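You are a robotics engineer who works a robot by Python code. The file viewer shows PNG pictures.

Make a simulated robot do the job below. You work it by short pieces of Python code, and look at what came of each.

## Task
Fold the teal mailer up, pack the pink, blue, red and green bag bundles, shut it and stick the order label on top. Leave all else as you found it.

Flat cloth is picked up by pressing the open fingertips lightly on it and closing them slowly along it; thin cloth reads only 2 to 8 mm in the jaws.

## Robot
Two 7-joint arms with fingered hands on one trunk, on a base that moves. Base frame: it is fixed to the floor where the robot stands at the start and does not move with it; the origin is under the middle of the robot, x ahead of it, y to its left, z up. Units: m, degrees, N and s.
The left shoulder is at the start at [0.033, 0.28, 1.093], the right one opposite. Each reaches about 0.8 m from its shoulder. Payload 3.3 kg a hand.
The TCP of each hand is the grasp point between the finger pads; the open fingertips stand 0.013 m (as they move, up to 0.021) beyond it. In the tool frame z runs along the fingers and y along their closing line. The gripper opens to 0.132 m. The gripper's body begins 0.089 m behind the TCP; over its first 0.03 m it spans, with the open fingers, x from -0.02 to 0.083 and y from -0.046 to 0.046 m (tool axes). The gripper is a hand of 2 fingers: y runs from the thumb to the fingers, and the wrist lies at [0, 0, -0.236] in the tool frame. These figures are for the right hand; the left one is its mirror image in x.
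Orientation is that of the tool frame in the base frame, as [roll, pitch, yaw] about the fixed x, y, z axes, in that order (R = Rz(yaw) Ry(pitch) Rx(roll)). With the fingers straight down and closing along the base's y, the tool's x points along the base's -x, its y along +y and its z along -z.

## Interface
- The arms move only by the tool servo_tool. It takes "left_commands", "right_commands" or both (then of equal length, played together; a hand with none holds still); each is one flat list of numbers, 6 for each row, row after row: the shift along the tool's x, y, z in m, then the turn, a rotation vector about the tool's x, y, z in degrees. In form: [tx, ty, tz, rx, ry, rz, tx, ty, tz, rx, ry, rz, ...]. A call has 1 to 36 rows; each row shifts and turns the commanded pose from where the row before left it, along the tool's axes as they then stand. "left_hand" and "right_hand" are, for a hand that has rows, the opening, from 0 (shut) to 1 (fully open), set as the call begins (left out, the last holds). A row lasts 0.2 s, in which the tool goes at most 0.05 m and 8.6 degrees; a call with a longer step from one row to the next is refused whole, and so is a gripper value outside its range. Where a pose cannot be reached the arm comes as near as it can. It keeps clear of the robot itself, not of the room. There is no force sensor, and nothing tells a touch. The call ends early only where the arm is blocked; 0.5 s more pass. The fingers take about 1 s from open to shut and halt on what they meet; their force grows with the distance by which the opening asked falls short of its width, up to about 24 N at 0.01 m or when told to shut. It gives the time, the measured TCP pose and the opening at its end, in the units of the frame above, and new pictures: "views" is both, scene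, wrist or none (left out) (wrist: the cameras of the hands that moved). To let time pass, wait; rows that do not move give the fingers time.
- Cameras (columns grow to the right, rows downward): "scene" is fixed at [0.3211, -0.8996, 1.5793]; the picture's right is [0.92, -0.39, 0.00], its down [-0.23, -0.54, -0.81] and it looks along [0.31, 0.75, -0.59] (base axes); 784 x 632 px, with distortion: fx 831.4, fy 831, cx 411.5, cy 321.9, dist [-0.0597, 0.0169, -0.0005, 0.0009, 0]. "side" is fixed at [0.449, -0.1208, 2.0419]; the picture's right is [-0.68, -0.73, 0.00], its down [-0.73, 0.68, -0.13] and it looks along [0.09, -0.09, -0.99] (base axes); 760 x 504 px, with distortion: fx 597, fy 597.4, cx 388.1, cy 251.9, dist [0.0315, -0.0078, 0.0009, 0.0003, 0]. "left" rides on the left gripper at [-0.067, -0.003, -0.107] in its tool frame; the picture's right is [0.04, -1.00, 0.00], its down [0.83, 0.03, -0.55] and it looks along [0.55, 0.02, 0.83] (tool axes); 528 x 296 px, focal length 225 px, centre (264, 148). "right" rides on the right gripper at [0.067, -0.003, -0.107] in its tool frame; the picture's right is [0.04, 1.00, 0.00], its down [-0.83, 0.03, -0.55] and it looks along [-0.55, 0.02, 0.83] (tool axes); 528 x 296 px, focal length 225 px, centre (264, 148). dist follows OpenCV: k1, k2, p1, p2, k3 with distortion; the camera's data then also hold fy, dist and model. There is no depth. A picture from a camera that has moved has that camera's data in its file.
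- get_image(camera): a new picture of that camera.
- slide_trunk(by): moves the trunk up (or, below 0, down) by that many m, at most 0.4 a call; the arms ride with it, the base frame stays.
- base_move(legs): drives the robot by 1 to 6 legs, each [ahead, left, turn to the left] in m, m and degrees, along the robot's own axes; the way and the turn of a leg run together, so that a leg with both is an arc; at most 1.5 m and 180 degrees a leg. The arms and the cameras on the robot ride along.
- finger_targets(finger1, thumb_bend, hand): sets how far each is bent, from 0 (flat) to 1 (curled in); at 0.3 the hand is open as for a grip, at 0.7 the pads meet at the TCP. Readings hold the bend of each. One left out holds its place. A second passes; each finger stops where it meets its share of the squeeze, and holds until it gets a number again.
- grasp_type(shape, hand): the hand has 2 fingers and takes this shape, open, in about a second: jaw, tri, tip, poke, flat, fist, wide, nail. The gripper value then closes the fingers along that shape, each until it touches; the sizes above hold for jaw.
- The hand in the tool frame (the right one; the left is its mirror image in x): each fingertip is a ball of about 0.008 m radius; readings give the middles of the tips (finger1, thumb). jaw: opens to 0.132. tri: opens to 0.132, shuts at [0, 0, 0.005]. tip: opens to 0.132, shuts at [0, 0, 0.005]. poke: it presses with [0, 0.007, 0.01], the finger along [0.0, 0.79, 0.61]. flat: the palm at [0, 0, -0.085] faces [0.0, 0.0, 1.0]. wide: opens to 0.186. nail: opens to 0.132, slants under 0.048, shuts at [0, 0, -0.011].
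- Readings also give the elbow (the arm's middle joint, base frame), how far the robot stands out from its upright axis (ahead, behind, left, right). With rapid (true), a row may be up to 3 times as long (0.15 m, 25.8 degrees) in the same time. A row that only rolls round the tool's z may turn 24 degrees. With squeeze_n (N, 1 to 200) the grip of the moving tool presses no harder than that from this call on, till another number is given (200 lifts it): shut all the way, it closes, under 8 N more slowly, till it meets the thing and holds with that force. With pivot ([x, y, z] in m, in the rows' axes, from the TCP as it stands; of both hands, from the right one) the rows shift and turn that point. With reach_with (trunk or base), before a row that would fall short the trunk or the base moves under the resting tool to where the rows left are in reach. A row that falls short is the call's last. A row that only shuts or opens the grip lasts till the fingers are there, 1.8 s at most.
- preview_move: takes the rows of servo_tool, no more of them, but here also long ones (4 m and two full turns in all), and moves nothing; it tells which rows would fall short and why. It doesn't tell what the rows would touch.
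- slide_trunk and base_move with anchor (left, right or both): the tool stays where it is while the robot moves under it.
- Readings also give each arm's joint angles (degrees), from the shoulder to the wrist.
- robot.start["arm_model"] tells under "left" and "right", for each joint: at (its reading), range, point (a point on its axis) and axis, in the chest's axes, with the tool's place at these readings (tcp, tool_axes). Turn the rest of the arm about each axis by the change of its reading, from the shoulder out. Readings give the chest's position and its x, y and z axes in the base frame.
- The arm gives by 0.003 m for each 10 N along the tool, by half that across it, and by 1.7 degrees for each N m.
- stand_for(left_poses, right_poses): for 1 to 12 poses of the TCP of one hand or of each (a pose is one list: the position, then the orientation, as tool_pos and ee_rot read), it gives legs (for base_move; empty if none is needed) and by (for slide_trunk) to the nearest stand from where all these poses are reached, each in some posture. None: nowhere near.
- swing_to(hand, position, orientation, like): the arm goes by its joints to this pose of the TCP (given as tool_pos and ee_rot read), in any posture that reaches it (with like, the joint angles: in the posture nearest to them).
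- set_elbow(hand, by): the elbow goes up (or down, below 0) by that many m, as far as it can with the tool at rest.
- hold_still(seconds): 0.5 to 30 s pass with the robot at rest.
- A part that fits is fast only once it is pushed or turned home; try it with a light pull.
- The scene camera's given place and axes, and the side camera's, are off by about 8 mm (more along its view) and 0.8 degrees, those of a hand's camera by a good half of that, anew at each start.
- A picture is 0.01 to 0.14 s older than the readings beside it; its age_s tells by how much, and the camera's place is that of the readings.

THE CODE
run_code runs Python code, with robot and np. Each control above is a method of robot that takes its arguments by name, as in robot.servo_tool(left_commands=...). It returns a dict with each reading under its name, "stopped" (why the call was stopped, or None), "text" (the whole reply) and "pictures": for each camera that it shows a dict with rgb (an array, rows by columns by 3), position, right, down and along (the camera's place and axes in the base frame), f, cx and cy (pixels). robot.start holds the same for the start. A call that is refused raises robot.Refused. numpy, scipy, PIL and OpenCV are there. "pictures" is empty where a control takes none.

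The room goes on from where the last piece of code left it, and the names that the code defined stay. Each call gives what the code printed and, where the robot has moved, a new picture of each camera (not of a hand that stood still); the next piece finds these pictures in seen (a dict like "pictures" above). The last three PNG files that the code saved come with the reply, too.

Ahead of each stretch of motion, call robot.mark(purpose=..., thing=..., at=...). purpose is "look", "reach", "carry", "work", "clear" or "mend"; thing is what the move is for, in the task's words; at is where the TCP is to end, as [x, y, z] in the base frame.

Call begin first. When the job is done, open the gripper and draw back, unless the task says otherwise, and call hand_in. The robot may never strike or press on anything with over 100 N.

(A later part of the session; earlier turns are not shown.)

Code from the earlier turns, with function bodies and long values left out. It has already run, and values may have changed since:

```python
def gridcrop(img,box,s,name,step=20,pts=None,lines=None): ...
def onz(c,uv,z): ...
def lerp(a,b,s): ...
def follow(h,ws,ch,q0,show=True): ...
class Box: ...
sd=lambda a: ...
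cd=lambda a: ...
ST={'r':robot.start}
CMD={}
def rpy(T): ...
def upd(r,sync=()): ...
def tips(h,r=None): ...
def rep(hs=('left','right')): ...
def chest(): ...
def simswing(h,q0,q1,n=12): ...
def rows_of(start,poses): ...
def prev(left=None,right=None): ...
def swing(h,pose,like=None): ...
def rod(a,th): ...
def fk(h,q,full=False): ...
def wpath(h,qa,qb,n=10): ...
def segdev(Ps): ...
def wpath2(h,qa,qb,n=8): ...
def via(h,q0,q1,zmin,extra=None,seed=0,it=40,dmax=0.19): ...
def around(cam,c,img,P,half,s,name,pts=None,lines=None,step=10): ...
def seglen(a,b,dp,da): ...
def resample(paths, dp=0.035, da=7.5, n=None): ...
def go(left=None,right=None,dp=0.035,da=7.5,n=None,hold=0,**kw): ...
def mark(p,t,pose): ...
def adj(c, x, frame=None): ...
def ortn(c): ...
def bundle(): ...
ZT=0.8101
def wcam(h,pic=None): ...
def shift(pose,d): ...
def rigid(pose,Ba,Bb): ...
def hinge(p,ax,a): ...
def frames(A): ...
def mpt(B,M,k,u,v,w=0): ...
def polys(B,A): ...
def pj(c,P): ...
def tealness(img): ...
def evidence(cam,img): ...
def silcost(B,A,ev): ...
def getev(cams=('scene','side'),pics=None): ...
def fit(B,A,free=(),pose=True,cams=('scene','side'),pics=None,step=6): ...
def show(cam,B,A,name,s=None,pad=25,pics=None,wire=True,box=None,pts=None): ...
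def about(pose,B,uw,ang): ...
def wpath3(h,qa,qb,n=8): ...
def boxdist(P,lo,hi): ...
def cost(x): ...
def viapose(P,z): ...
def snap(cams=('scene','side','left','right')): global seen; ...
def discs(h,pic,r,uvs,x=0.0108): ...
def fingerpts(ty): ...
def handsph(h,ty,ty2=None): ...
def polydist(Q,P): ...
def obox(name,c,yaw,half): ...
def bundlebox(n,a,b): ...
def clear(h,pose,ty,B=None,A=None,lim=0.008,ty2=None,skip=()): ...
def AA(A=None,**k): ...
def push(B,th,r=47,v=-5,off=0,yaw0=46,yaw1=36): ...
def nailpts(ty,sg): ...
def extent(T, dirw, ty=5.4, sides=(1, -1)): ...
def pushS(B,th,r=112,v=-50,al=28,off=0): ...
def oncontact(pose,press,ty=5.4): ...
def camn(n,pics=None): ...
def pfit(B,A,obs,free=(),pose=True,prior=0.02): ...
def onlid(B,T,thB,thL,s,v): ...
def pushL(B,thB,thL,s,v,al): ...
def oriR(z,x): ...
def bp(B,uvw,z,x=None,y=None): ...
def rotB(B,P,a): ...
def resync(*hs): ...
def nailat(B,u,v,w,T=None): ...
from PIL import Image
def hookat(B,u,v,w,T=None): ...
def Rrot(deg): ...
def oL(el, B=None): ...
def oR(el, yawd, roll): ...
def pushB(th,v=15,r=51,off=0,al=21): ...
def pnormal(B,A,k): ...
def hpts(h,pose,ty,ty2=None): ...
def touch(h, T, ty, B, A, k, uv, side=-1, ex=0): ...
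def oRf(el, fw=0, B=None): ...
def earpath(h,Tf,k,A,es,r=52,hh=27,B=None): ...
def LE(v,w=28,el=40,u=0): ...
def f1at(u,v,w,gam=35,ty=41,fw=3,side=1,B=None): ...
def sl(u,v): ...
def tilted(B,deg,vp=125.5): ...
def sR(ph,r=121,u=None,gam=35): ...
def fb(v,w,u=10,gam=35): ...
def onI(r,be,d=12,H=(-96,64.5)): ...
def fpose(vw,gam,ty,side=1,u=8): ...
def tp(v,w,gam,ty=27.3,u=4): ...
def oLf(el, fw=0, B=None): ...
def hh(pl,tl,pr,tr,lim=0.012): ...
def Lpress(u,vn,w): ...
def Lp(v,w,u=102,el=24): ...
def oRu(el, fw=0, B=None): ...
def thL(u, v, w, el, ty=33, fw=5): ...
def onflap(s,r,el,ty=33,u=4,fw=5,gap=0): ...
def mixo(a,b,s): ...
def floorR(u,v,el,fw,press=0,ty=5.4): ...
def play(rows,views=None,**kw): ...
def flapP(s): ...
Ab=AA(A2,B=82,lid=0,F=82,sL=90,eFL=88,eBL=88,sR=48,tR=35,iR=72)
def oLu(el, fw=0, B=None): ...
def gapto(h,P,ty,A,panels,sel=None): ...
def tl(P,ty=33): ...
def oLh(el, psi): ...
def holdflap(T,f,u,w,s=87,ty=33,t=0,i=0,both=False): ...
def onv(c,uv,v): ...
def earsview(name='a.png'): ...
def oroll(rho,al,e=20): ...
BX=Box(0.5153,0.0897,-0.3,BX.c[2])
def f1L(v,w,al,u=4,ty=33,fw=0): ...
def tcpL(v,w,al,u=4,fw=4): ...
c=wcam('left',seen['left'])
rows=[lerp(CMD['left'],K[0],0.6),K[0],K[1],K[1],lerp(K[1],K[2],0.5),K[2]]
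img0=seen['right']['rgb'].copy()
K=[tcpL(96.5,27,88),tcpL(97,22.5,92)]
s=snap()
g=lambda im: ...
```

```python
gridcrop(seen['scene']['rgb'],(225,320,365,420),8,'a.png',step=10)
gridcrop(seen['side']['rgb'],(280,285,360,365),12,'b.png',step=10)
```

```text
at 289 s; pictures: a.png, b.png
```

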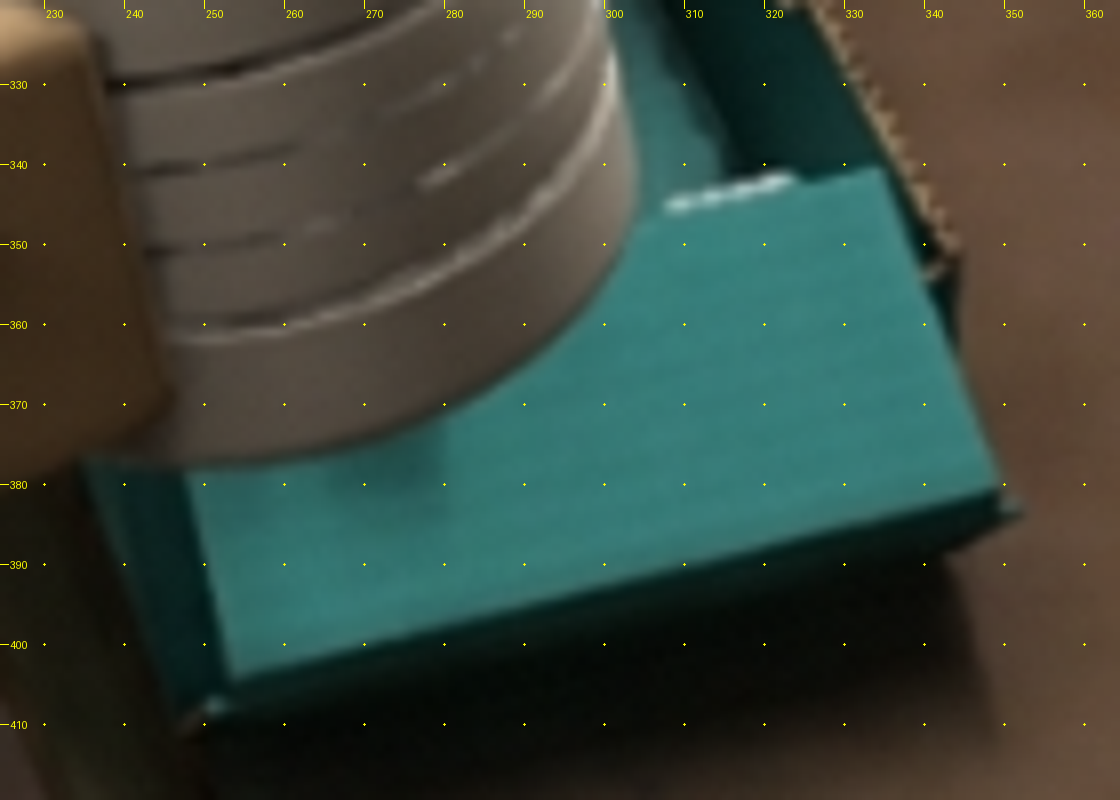

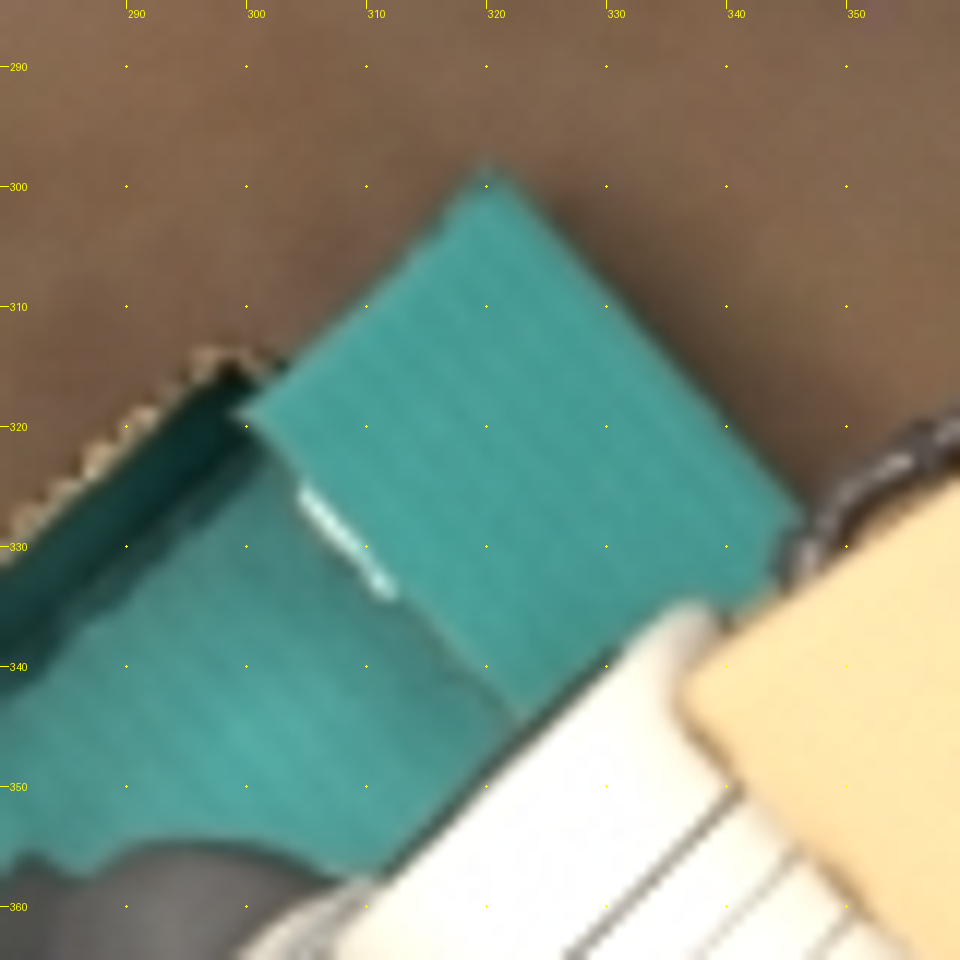

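```python
A0_=AA(Ab,F=87,B=89,lid=-5,sL=90,tL=92,iL=88,eFL=90,eBL=90,eFR=88,eBR=88,sR=44,tR=40,iR=70)
obs=[('side','sR',71,-167,(320.2,298)),('side','iR',64,-235,(299.3,319)),('scene','sR',71,-167,(351.5,383.6)),('scene','sR',-71,-167,(250.5,407.8)),('scene','tR',67,-173.5,(349.3,380.8)),('scene','tR',-67,-173.5,(253.3,404.6)),('scene','iR',64,-235,(334.5,340.6)),('side','F',132,-100.5,(297.5,313.8)),('scene','F',132,-100.5,(343.7,350.5))]
B2,Ar=pfit(BX,A0_,obs,free=('sR','tR','iR','F'),pose=False,prior=0.02)
M=frames(Ar)
for k,v in (('sR',-167),('tR',-173.5),('iR',-235)): print(k,BX.loc(mpt(BX,M,k,0,v)).round(1))
def f1R(v,w,al,u=4,ty=26,fw=3,off=(0,-2,1.5)):
    T=oRf(al,fw,BX);return (BX.p(u+off[0],v+off[1],w+off[2])-T@np.array([0,ty/1000,0.005]),T)
print(tl(f1R(-150,25,40),26))
oa=CMD['right'][1];oc=oRf(55,4,BX)
WR=[floorR(6,8,68,-9,-8),(BX.p(8,-8,75),oRu(66,0)),(BX.p(10,-50,112),mixo(oRu(64,4),oc,0.35)),(BX.p(8,-115,112),mixo(oRu(64,4),oc,0.8)),f1R(-183,62,52)]
WR2=[f1R(-174,32,44),f1R(-160,21,38)]
follow('right',[CMD['right']]+WR+WR2,chest(),ST['r']['right_joint angles'])
for a,b in zip([CMD['right']]+(WR+WR2)[:-1],WR+WR2):
    for f in (0.25,0.5,0.75,1): 
        c=clear('right',lerp(a,b,f),26,BX,Ar,skip=('base',),lim=0.009)
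        if c: print(BX.loc(lerp(a,b,f)[0]).round(0),c,hh(CMD['left'],10,lerp(a,b,f),26))
pv=prev(right=WR+WR2)
```

```text
box [0.5153 0.0897] -0.3 {'sR': 42.4, 'tR': 50.3, 'iR': 56.9, 'F': 84.1} res [-0.6 -0.1 -0.2 -0.4  1.8 -0.8  0.7  0.9  0.9 -0.9  0.3 -0.3  0.4  0.3  0.8 -0.6  0.1  0.1]
sR [   0.  -149.7   43. ]
tR [  -0.  -149.2   48.9]
iR [  0.  -96.5  79.3]
[array([   4. , -152. ,   26.5]), array([   4. , -118.6,   66.3])]
    0 [0.516 0.092 0.817] [ 99.  -3. -96.  88. -62.  -7.   3.] err 0.0000 elbow [ 0.43 -0.22  1.12]
    1 [0.519 0.091 0.838] [104.  -3. -98.  86. -61.   1.   3.] err 0.0000 elbow [ 0.43 -0.22  1.14]
    2 [0.523 0.082 0.885] [110.  -1. -99.  77. -59.  21.  -3.] err 0.0000 elbow [ 0.42 -0.23  1.17]
    3 [0.525 0.04  0.922] [ 114.   11. -100.   86.  -55.   28.  -35.] err 0.0000 elbow [ 0.42 -0.29  1.19]
    4 [ 0.523 -0.025  0.922] [112.  26. -99.  96. -53.  28. -80.] err 0.0000 elbow [ 0.41 -0.36  1.17]
    5 [ 0.519 -0.078  0.894] [ 106.   38.  -99.  101.  -51.   27. -106.] err 0.0000 elbow [ 0.39 -0.42  1.14]
    6 [ 0.519 -0.072  0.866] [  96.   42.  -95.  101.  -45.   25. -113.] err 0.0000 elbow [ 0.38 -0.43  1.1 ]
    7 [ 0.519 -0.06   0.856] [  89.   43.  -93.  100.  -40.   25. -116.] err 0.0000 elbow [ 0.37 -0.44  1.07]
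[ 1.  2. 12.] ['B/fmid 4', 'lid/wrist -6', 'tuck/wrist -13', 'dR/wrist -2', 'iR/cam -3', 'table/ftip 4', 'mat/ftip -4'] 
[ 2.  2. 17.] ['B/fmid 5', 'lid/wrist 1', 'tuck/wrist -9', 'dR/wrist 5', 'iR/cam 2', 'mat/ftip 1'] 
[ 3.  2. 22.] ['B/fmid 6', 'lid/wrist 7', 'tuck/wrist -5', 'iR/cam 7', 'mat/ftip 7'] 
[ 3.  1. 28.] ['B/fmid 7', 'lid/fmid 8', 'tuck/wrist -1'] 
[   4. -162.   56.] ['iR/ttip 6'] 
[   4. -159.   53.] ['iR/ttip 3', 'pink/palm 8'] 
[   4. -156.   51.] ['iR/ttip 0', 'pink/palm 7'] 
[   4. -153.   48.] ['iR/ttip -3', 'pink/palm 6'] 
[   4. -150.   46.] ['iR/ttip -6', 'pink/palm 7'] 
every row is in reach
right fingertips at the last pose, as now bent (base frame): [[0.517, -0.06, 0.85], [0.517, -0.053, 0.857]]
at 289 s; pictures: scene, side
```

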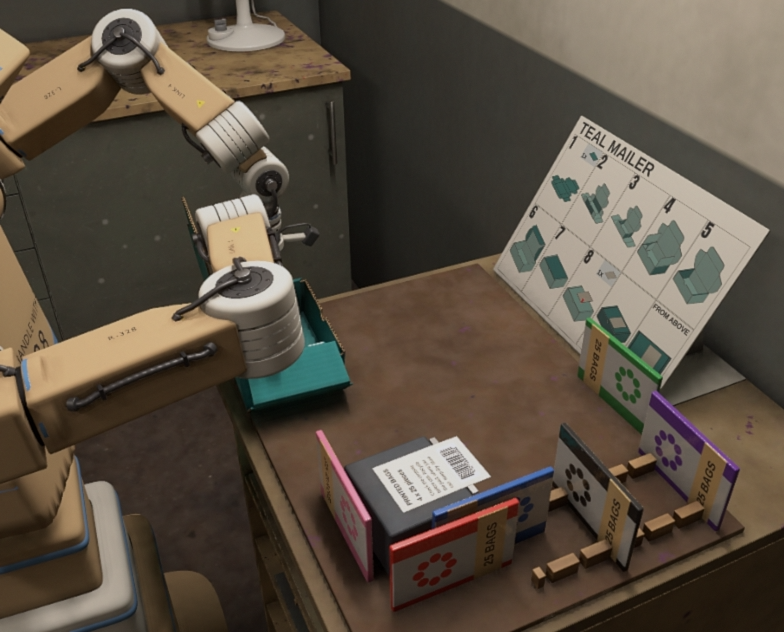

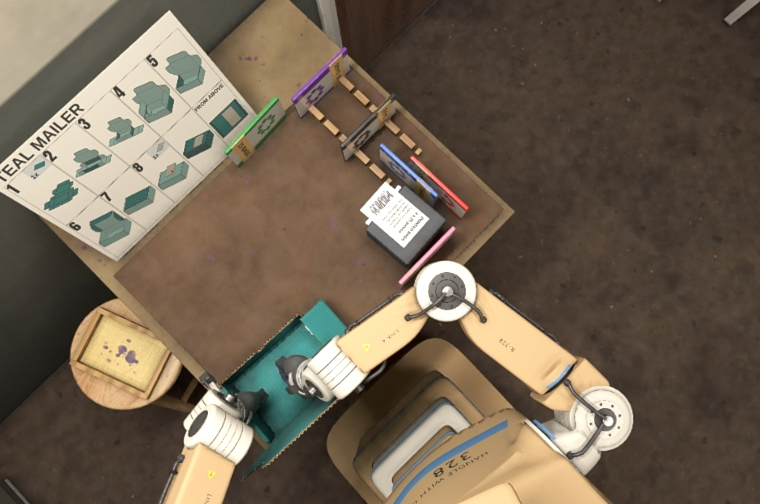

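```python
WR=[floorR(6,8,68,-9,-8),(BX.p(8,-4,80),oRu(66,0)),(BX.p(10,-40,122),mixo(oRu(64,4),oc,0.35)),(BX.p(8,-110,126),mixo(oRu(64,4),oc,0.8)),(BX.p(4,-168,100),oRf(55,3,BX))]
pv=prev(right=WR)
if 'every row' in pv['text']:
    mark('mend','teal mailer: reach the sprung right wall',WR[-1])
    r=go(right=WR)
    rep()
    s=snap()
    gridcrop(seen['scene']['rgb'],(215,280,375,430),7,'a.png',step=10)
    Image.fromarray(np.vstack([s['right']['rgb'],s['left']['rgb']])).resize((1056,1184),Image.BICUBIC).save('b.png')
    gridcrop(seen['side']['rgb'],(200,280,390,500),5.5,'c.png',step=10)
```

```text
every row is in reach
right fingertips at the last pose, as now bent (base frame): [[0.517, -0.08, 0.904], [0.517, -0.072, 0.909]]
left [0.5199 0.1851 0.8384]  dev mm [ 0.1 -1.6  5.8] deg [ 0.3 -0.1 -0.2] gap 0.0117 q [122.6, 8.4, -126.9, 91.9, -60.2, 30.9, -99.9] tips [[0.0003, 0.0138, 0.003], [0.0002, -0.0048, 0.0016]]
right [ 0.517  -0.0793  0.9093]  dev mm [-1.4 -1.  -0.8] deg [ 0.9 -0.1 -0.1] gap 0.0 q [110.0, 37.0, -99.2, 101.8, -53.0, 27.9, -104.0] tips [[0.0003, 0.0056, 0.0041], [0.0005, -0.0043, 0.004]]
at 294 s; pictures: scene, right, side, a.png, b.png, c.png
```

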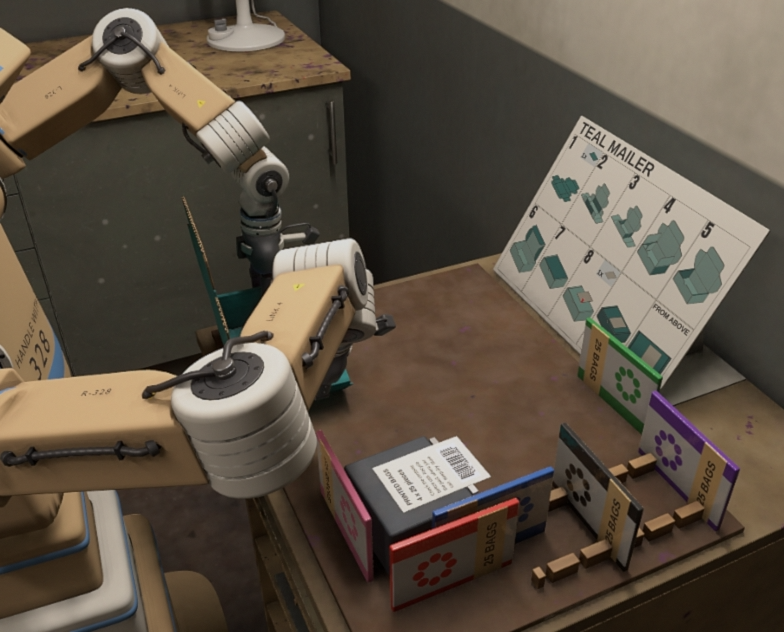

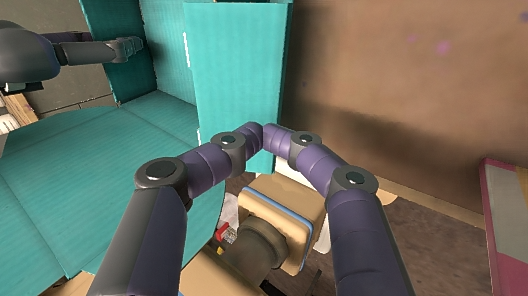

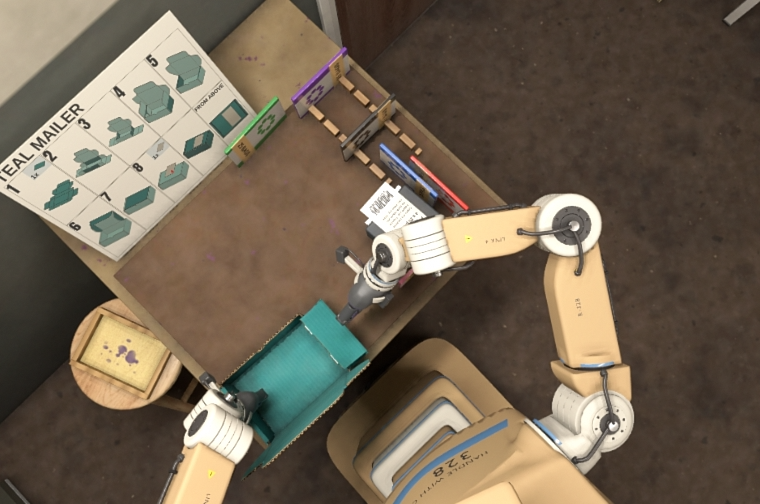

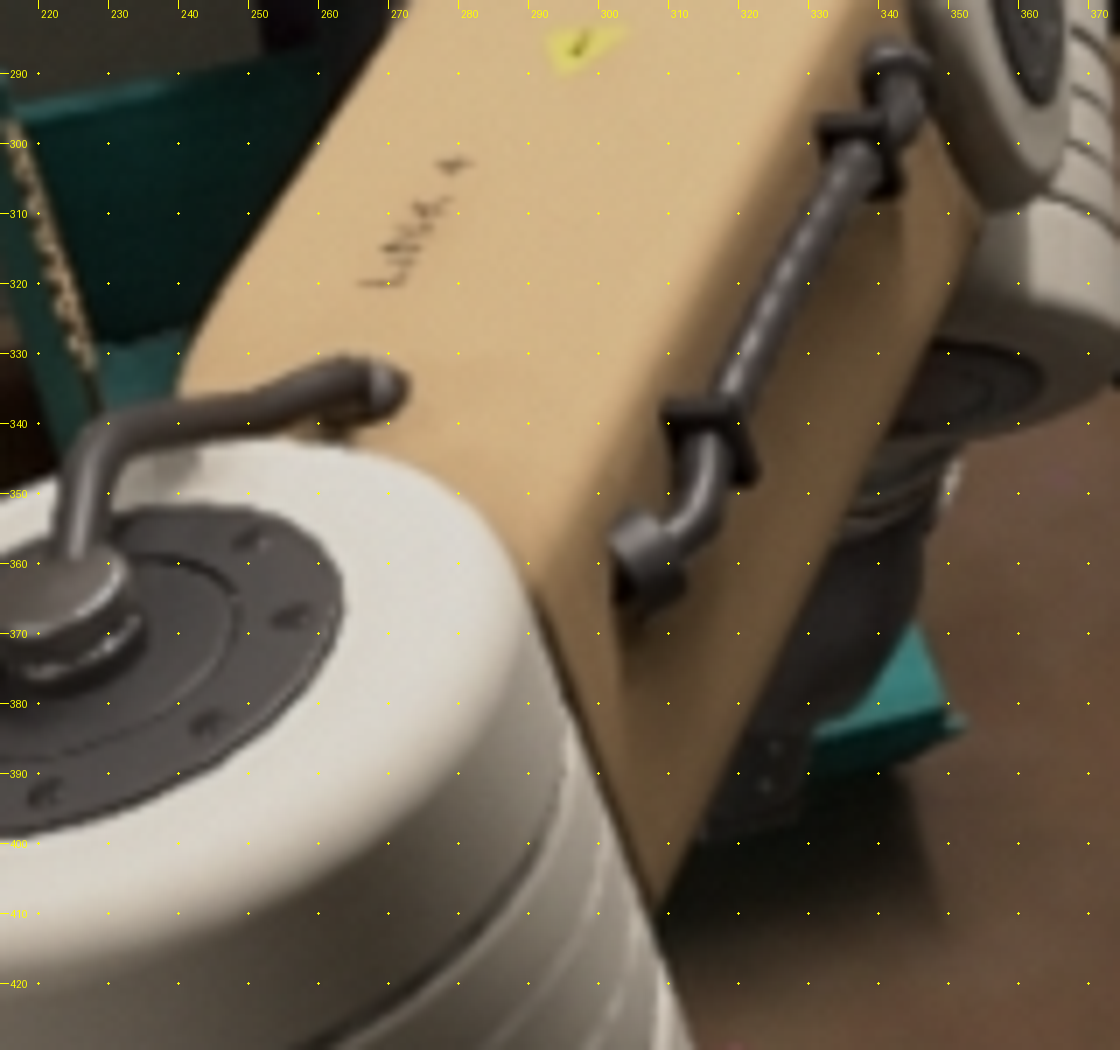

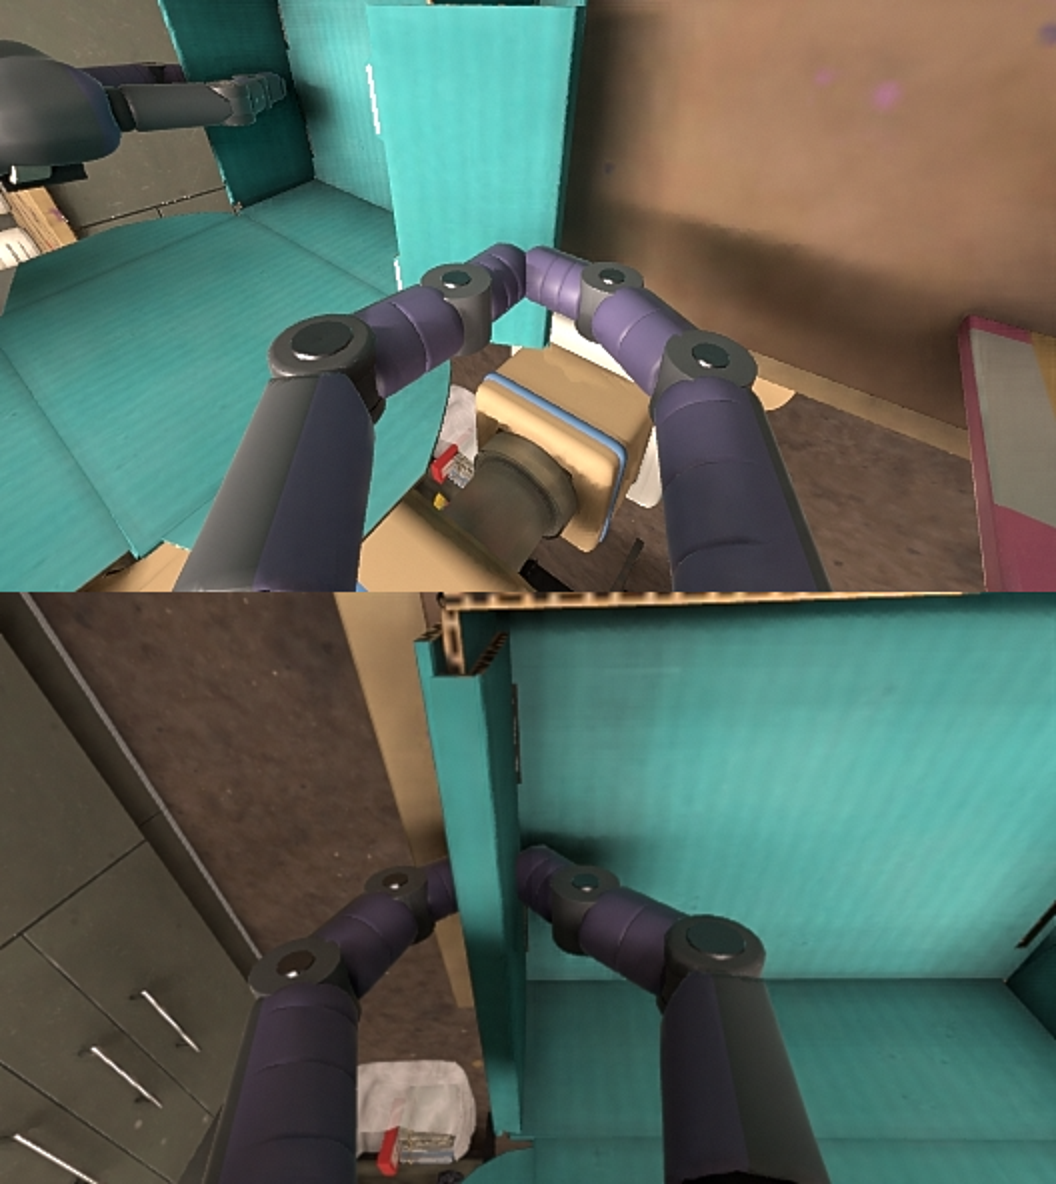

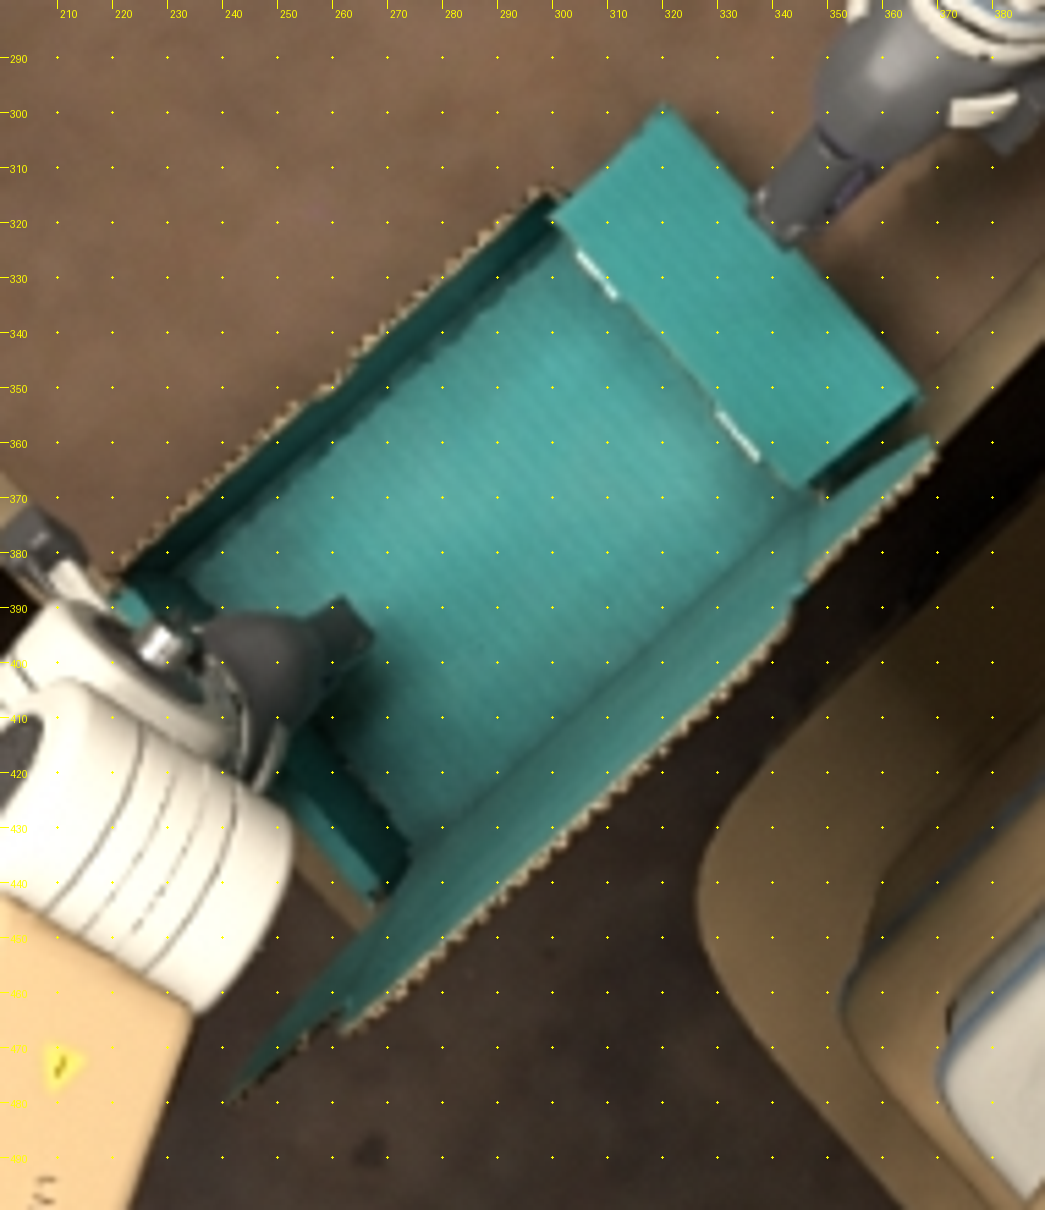

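```python
def f1R(v,w,al,u=4,ty=30,fw=3,off=(1,0,1)):
    T=oRf(al,fw,BX);return (BX.p(u+off[0],v+off[1],w+off[2])-T@np.array([0,ty/1000,0.005]),T)
K0=[f1R(-180,56,48),f1R(-168,40,44)]
K=[f1R(-158,38,43),f1R(-137,40,47),f1R(-121,42,55),f1R(-111.5,44,66),f1R(-111,44,84)]
for a,b in zip([CMD['right']]+K0,K0+K[:1]):
    for f in (0.25,0.5,0.75,1): 
        c=clear('right',lerp(a,b,f),30,BX,Ar,skip=('base',),lim=0.012)
        if c: print(tl(lerp(a,b,f),30),c)
for P in K: print(tl(P,30),hh(CMD['left'],10,P,30,0.03),clear('right',P,30,BX,AA(Ar,sR=90),skip=('base','sR','tR','iR'),lim=0.008))
pv=prev(right=K0+K)
if 'every row' in pv['text']:
    mark('mend','teal mailer: fold the right side wall up again',K[-1])
    rows=resample({'right':[CMD['right']]+K0},0.022,7)['right']+resample({'right':[K0[-1]]+K},0.009,5)['right']
    r=play({'right':rows},right_hand=0.32)
    rep();print([BX.loc(p).round(1) for p in tips('right')])
    s=snap()
    Image.fromarray(np.vstack([s['right']['rgb'],s['left']['rgb']])).resize((1056,1184),Image.BICUBIC).save('b.png')
    gridcrop(seen['side']['rgb'],(200,280,390,500),5.5,'c.png',step=10)
```

```text
[array([   5., -168.,   41.]), array([   5. , -126.3,   84.2])] ['sR/ftip 10', 'tR/ftip 10', 'iR/ttip 10']
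[array([   5. , -165.5,   40.5]), array([   5. , -124. ,   83.8])] ['sR/ftip 7', 'tR/ftip 7', 'iR/ftip 9']
[array([   5., -163.,   40.]), array([   5. , -121.7,   83.5])] ['sR/ftip 5', 'tR/ftip 5', 'iR/ftip 7']
[array([   5. , -160.5,   39.5]), array([   5. , -119.4,   83.2])] ['sR/ftip 3', 'tR/ftip 3', 'iR/ftip 5']
[array([   5., -158.,   39.]), array([   5. , -117.1,   82.9])] ['sR/ftip 0', 'tR/ftip 0', 'iR/ftip 4']
[array([   5., -158.,   39.]), array([   5. , -117.1,   82.9])]  []
[array([   5., -137.,   41.]), array([  5. , -93.1,  81.9])]  []
[array([   5., -121.,   43.]), array([  5. , -71.9,  77.4])]  []
[array([   5. , -111.5,   45. ]), array([  5. , -56.7,  69.4])]  ['eFR/ftip 1', 'eBR/ftip 5']
[array([   5., -111.,   45.]), array([  5. , -51.3,  51.3])]  ['eFR/ftip 1', 'eBR/ftip 4']
every row is in reach
right fingertips at the last pose, as now bent (base frame): [[0.519, 0.003, 0.859], [0.519, 0.013, 0.861]]
left [0.5201 0.1839 0.8367]  dev mm [ 0.3 -2.8  4.1] deg [ 0.1 -0.2 -0.1] gap 0.0115 q [122.7, 8.4, -126.8, 91.9, -60.1, 30.9, -99.9] tips [[-0.0003, 0.0131, 0.0035], [-0.0006, -0.0059, 0.0033]]
right [0.5193 0.0083 0.8635]  dev mm [-0.8  0.3  0.3] deg [ 0.9 -0.3  0.2] gap 0.0423 q [115.8, -6.1, -109.0, 73.2, -68.5, 30.7, -97.2] tips [[-0.0001, 0.0293, 0.0046], [0.0001, -0.03, 0.0044]]
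[array([   4.2, -109.9,   45.3]), array([  4.2, -51.1,  52.6])]
at 297 s; pictures: scene, right, side, b.png, c.png
```

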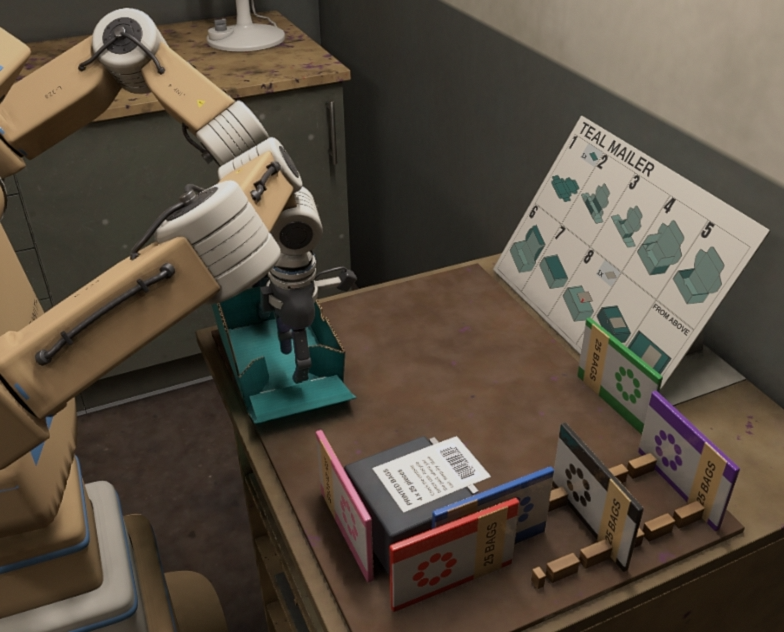

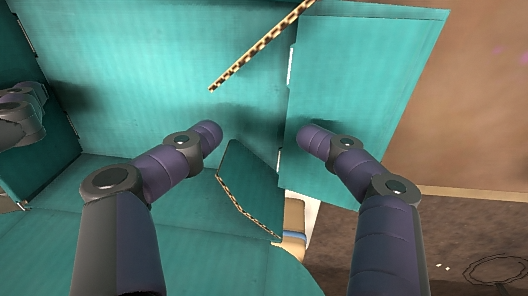

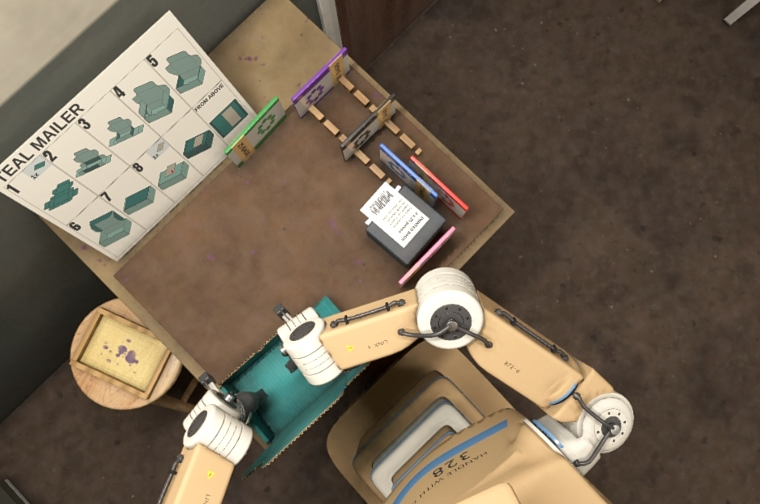

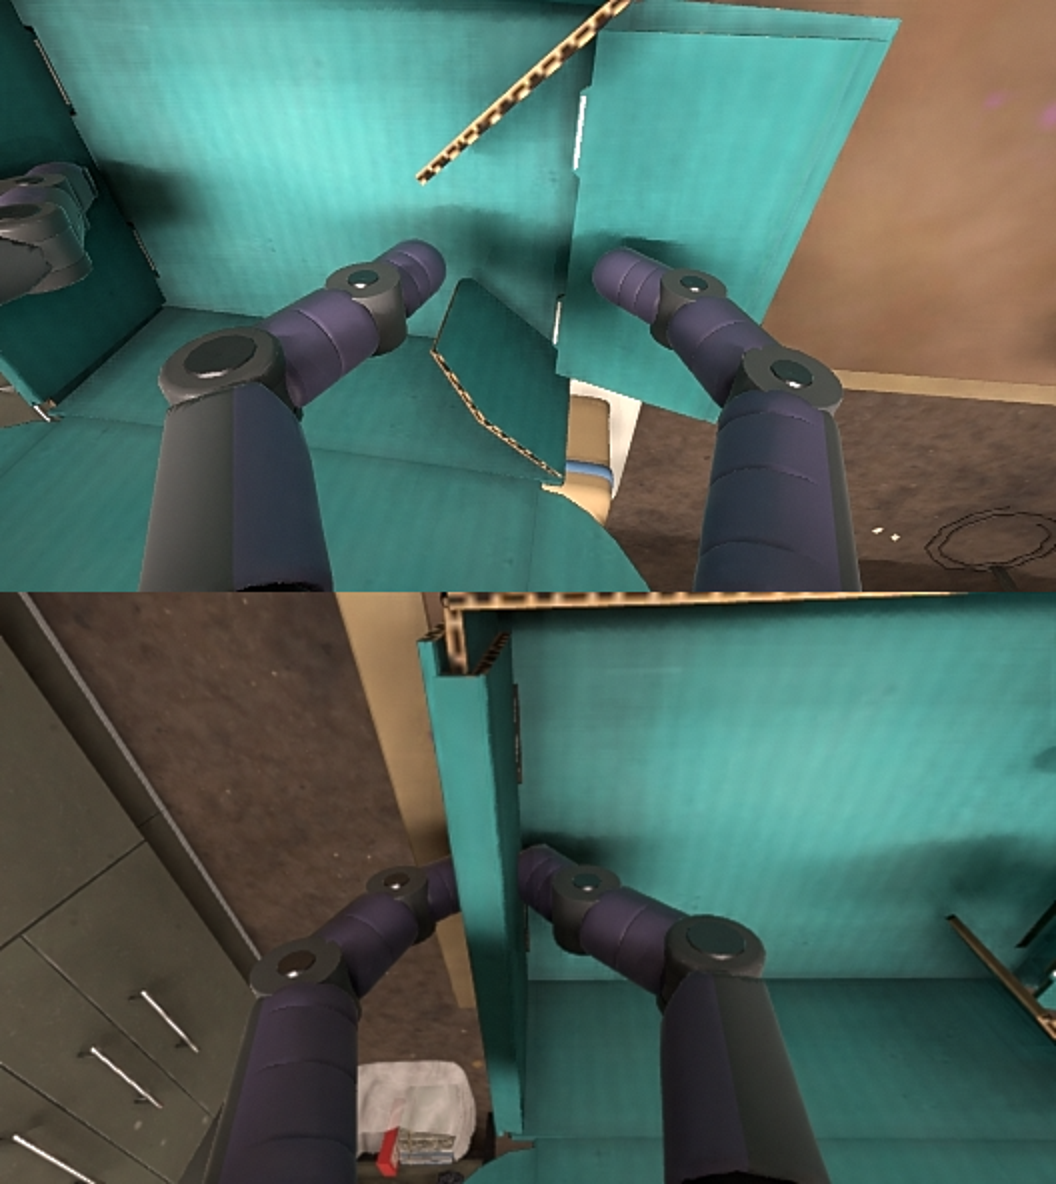

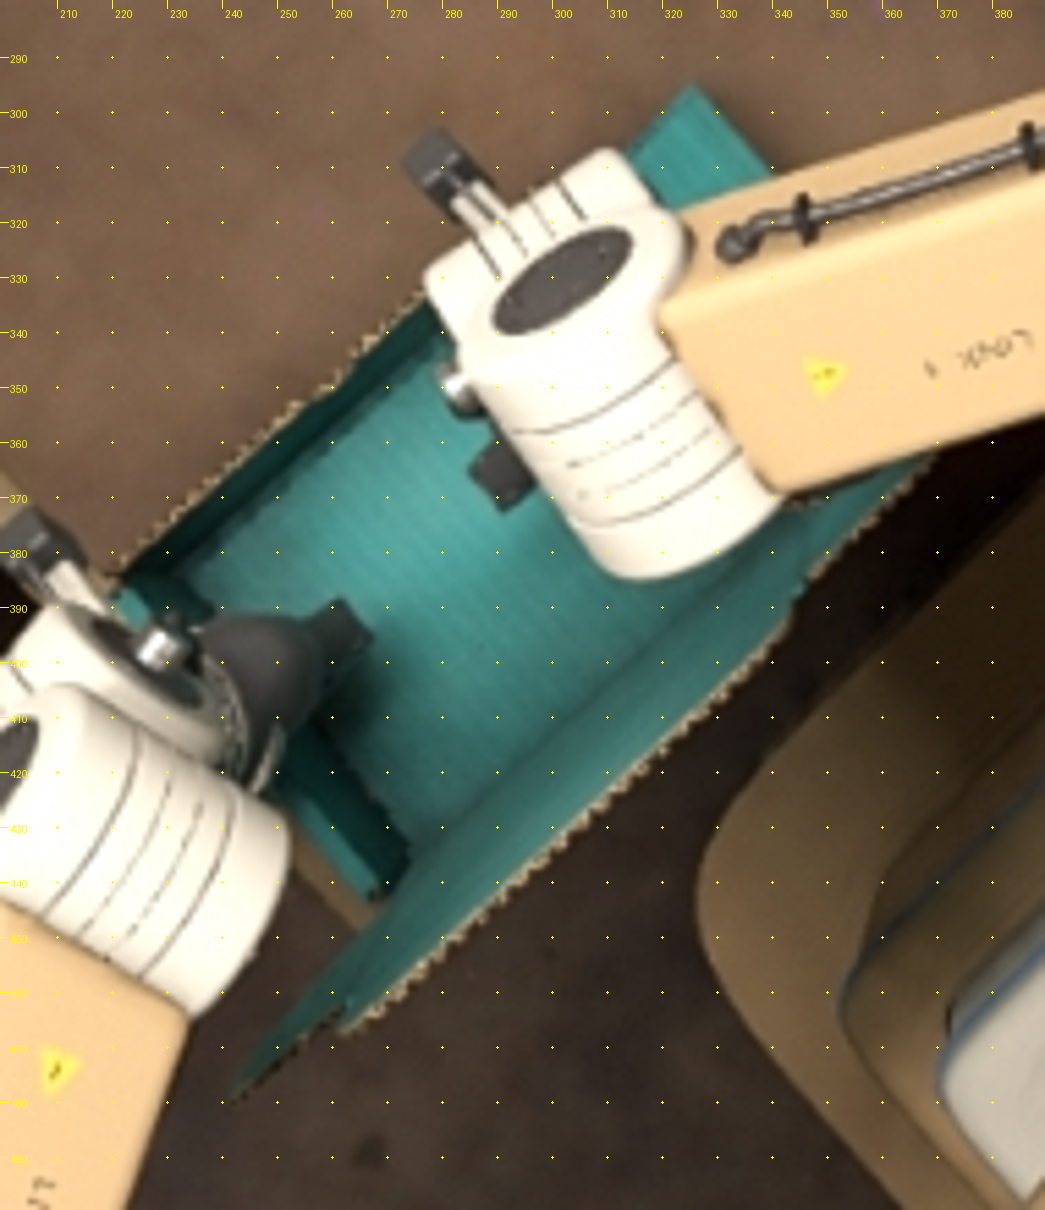

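```python
gridcrop(seen['scene']['rgb'],(225,320,375,430),8,'a.png',step=10)
gridcrop(seen['right']['rgb'],(190,0,460,260),4.5,'b.png',step=20)
obs=[('side','sR',71,-167,(325.2,295)),('right','sR',71,-167,(449,10)),('right','tR',67,-173.5,(437,19.5)),('right','iR',64,-235,(298,15.5)),('right','iR',-64,-235,(278,186.5)),
('scene','sR',71,-167,(355,398)),('right','eFR',114,-165.5,(210.5,91)),('right','eBR',-114,-165.5,(216.5,175.5)),('right','eBR',-127.5,-140,(240,210)),('right','eBR',-130,-100.5,(281,238.5))]
B2,Ar2=pfit(BX,AA(Ar,sR=15,tR=75,iR=70,eFR=130,eBR=130),obs,free=('sR','tR','iR','eFR','eBR'),pose=False,prior=0.02)
M=frames(Ar2)
for k,v in (('sR',-167),('tR',-173.5),('iR',-235)): print(k,BX.loc(mpt(BX,M,k,0,v)).round(1))
show('right',BX,Ar2,'c.png',box=(190,0,460,260))
```

```text
box [0.5153 0.0897] -0.3 {'sR': 27.4, 'tR': 99.3, 'iR': 62.2, 'eFR': 135.3, 'eBR': 146.4} res [-1.2 -0.  -4.4 -5.5 -1.7 -4.5  2.7 -3.7  0.7  1.8  1.  -3.4  2.1 -2.  -5.6 -3.1 -2.8 -5.8  0.7 -6.7]
sR [   0.  -159.5   29.4]
tR [  -0.  -155.3   33.5]
iR [ -0.  -95.3  23.7]
at 297 s; pictures: a.png, b.png, c.png
```

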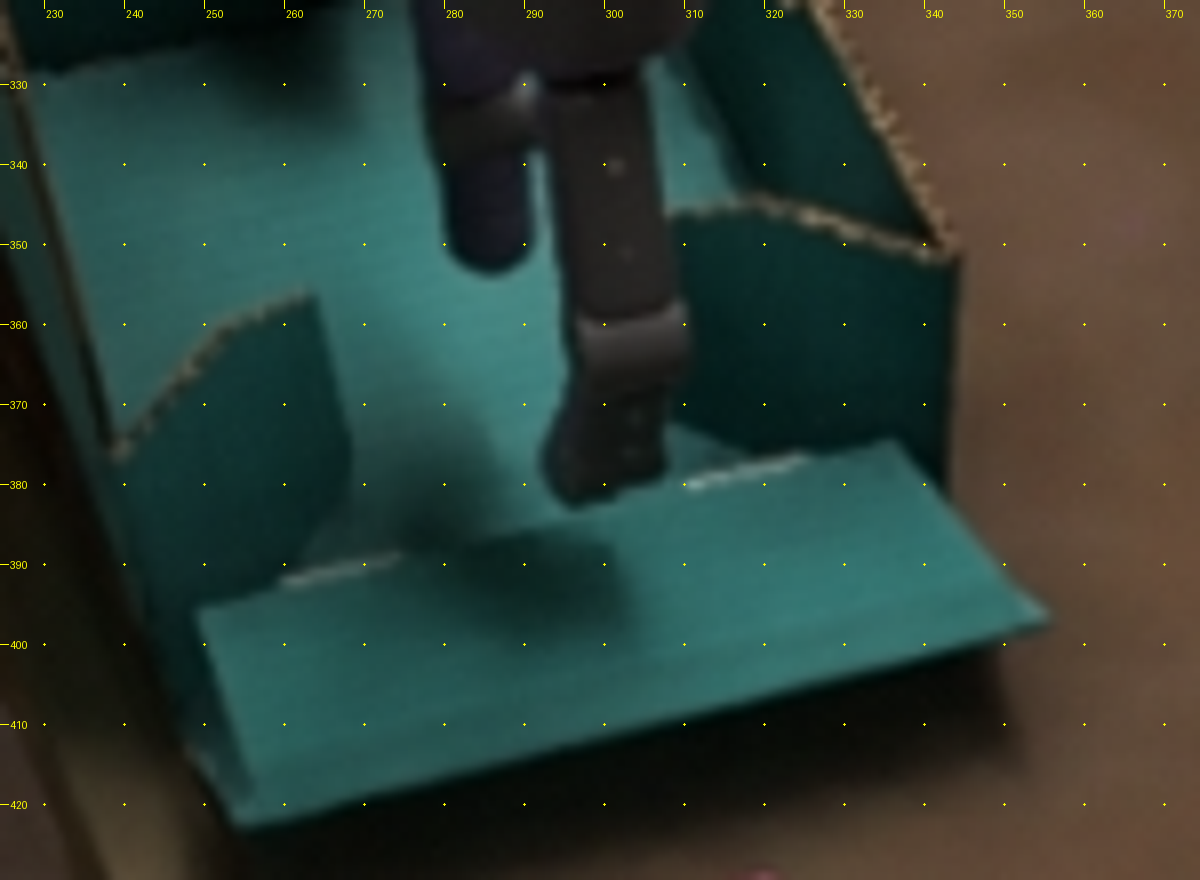

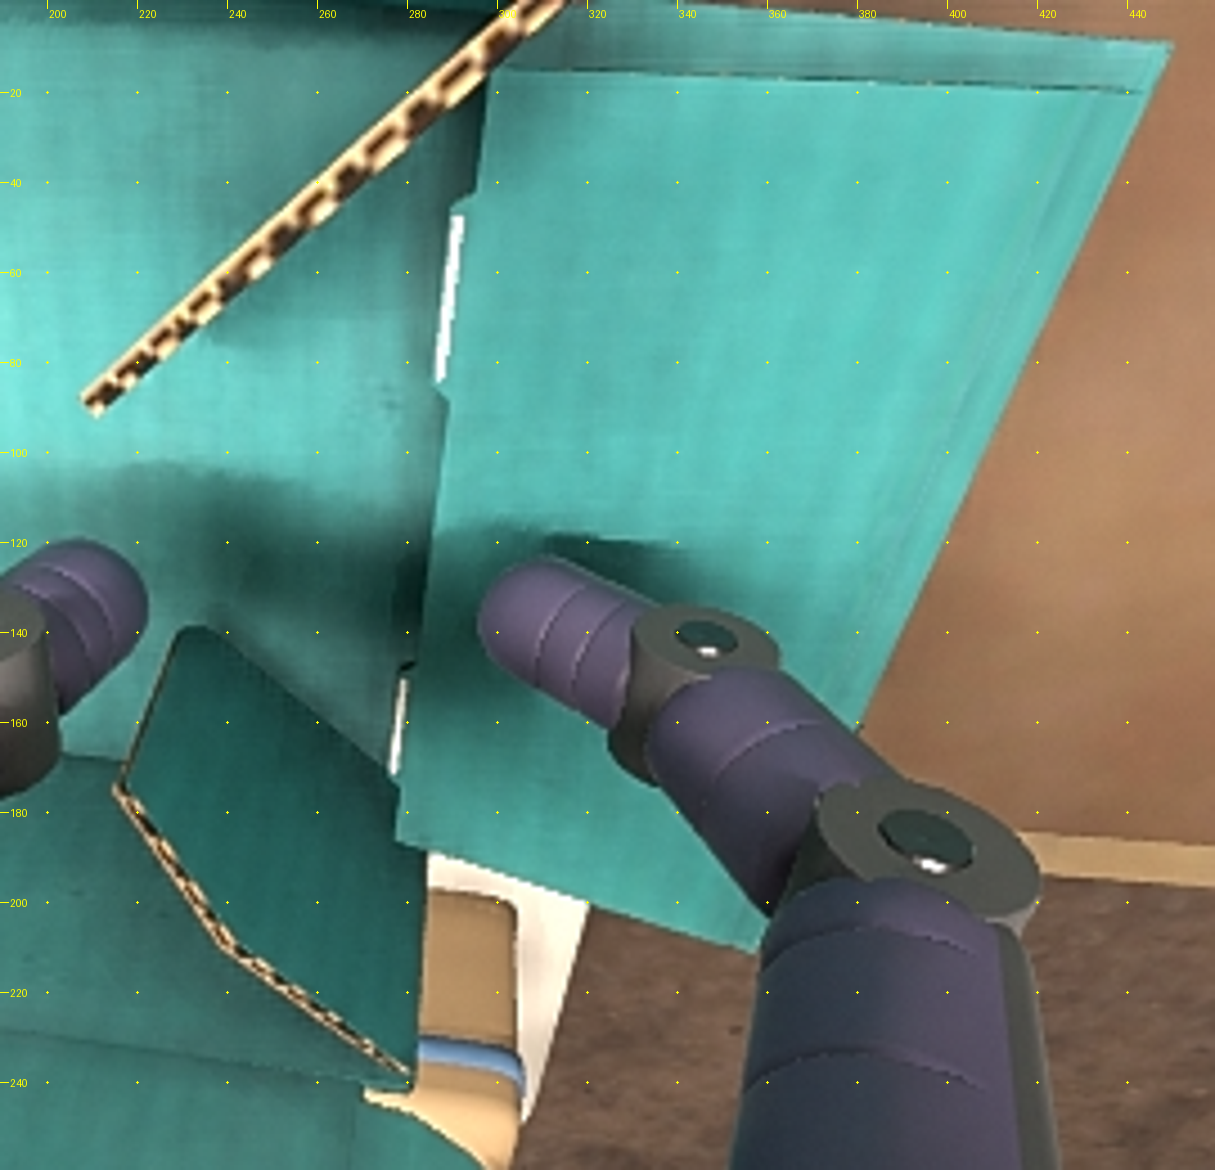

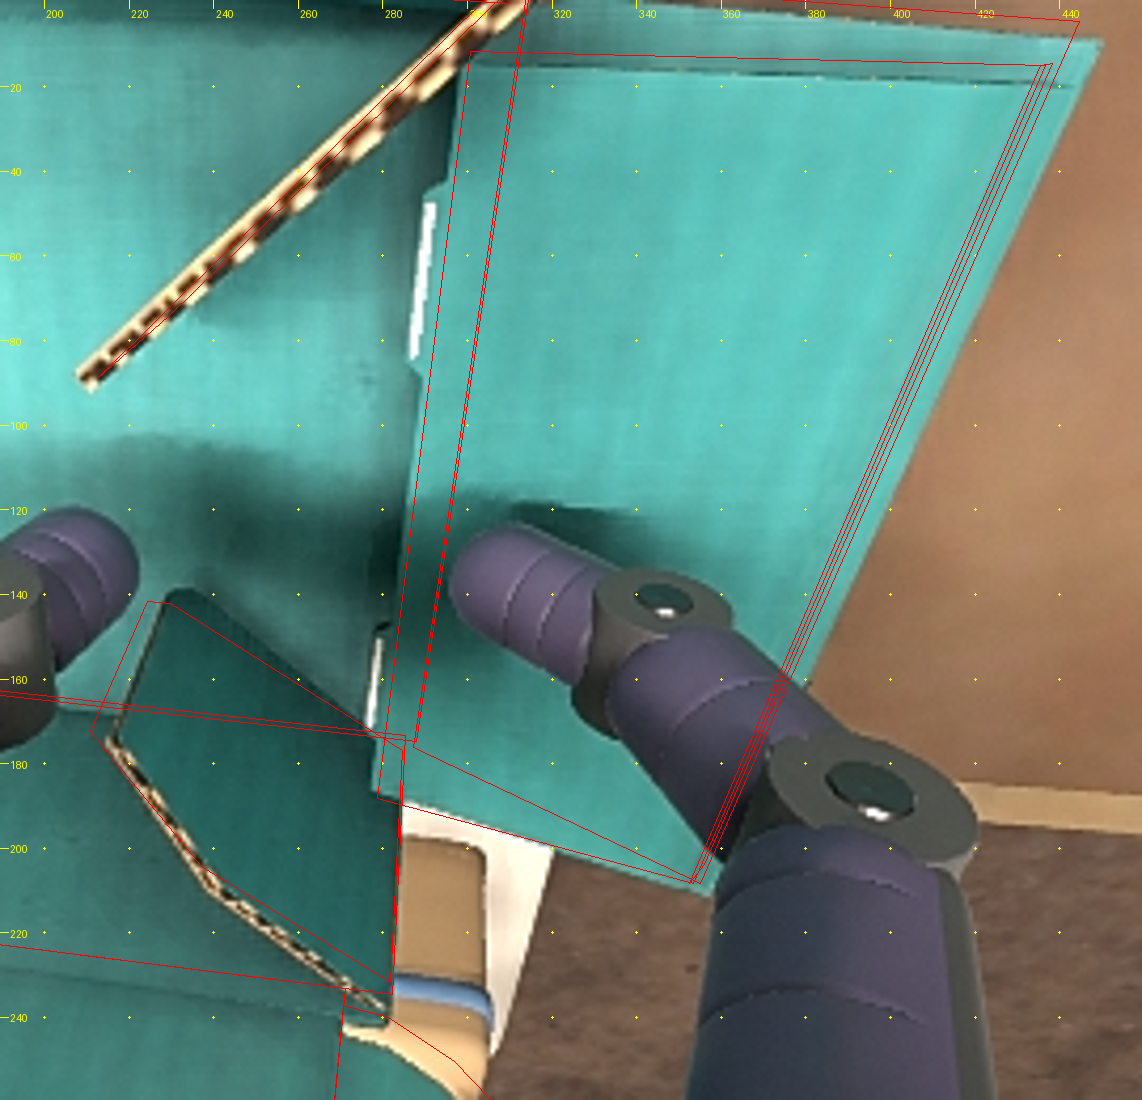

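```python
WL=[tcpL(96,29,91),tcpL(96,60,89),tcpL(92,92,82)]
WR=[f1R(-112,60,82),f1R(-130,84,72),f1R(-165,98,60)]
pv=prev(left=WL,right=WR)
if 'every row' in pv['text']:
    mark('mend','teal mailer: let the right flap spring open',WR[-1])
    rl=[lerp(CMD['left'],WL[0],0.7),WL[0],WL[0]]+resample({'left':WL},n=5)['left']
    rr=resample({'right':[CMD['right']]+WR},n=8)['right']
    r=play({'left':rl,'right':rr},left_hand=0.2)
    rep();print([BX.loc(p).round(1) for p in tips('left')],[BX.loc(p).round(1) for p in tips('right')])
    s=snap()
    Image.fromarray(np.vstack([s['right']['rgb'],s['left']['rgb']])).resize((1056,1184),Image.BICUBIC).save('b.png')
    gridcrop(seen['side']['rgb'],(200,280,390,500),5.5,'c.png',step=10)
```

```text
every row is in reach
left fingertips at the last pose, as now bent (base frame): [[0.519, 0.194, 0.898], [0.519, 0.175, 0.901]]
right fingertips at the last pose, as now bent (base frame): [[0.518, -0.074, 0.909], [0.518, -0.024, 0.94]]
left [0.5194 0.1806 0.903 ]  dev mm [-0.4 -1.1  0.9] deg [ 0.4 -0.1 -0.2] gap 0.038 q [129.3, 17.9, -122.3, 94.7, -59.8, 37.7, -103.0] tips [[-0.0006, 0.0277, 0.0055], [0.0003, -0.0264, 0.004]]
right [ 0.5174 -0.0528  0.9302]  dev mm [-2.4 -1.   1.8] deg [ 0.7 -0.1  0.1] gap 0.0423 q [113.2, 28.5, -96.6, 97.9, -59.3, 28.5, -99.8] tips [[-0.0001, 0.0293, 0.0046], [0.0001, -0.03, 0.0044]]
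[array([  3.9, 117.6,  83.8]), array([ 3. , 64.2, 92.4])] [array([   2.6, -165.3,  101.2]), array([   2.7, -114.4,  131.6])]
at 300 s; pictures: scene, right, left, side, b.png, c.png
```

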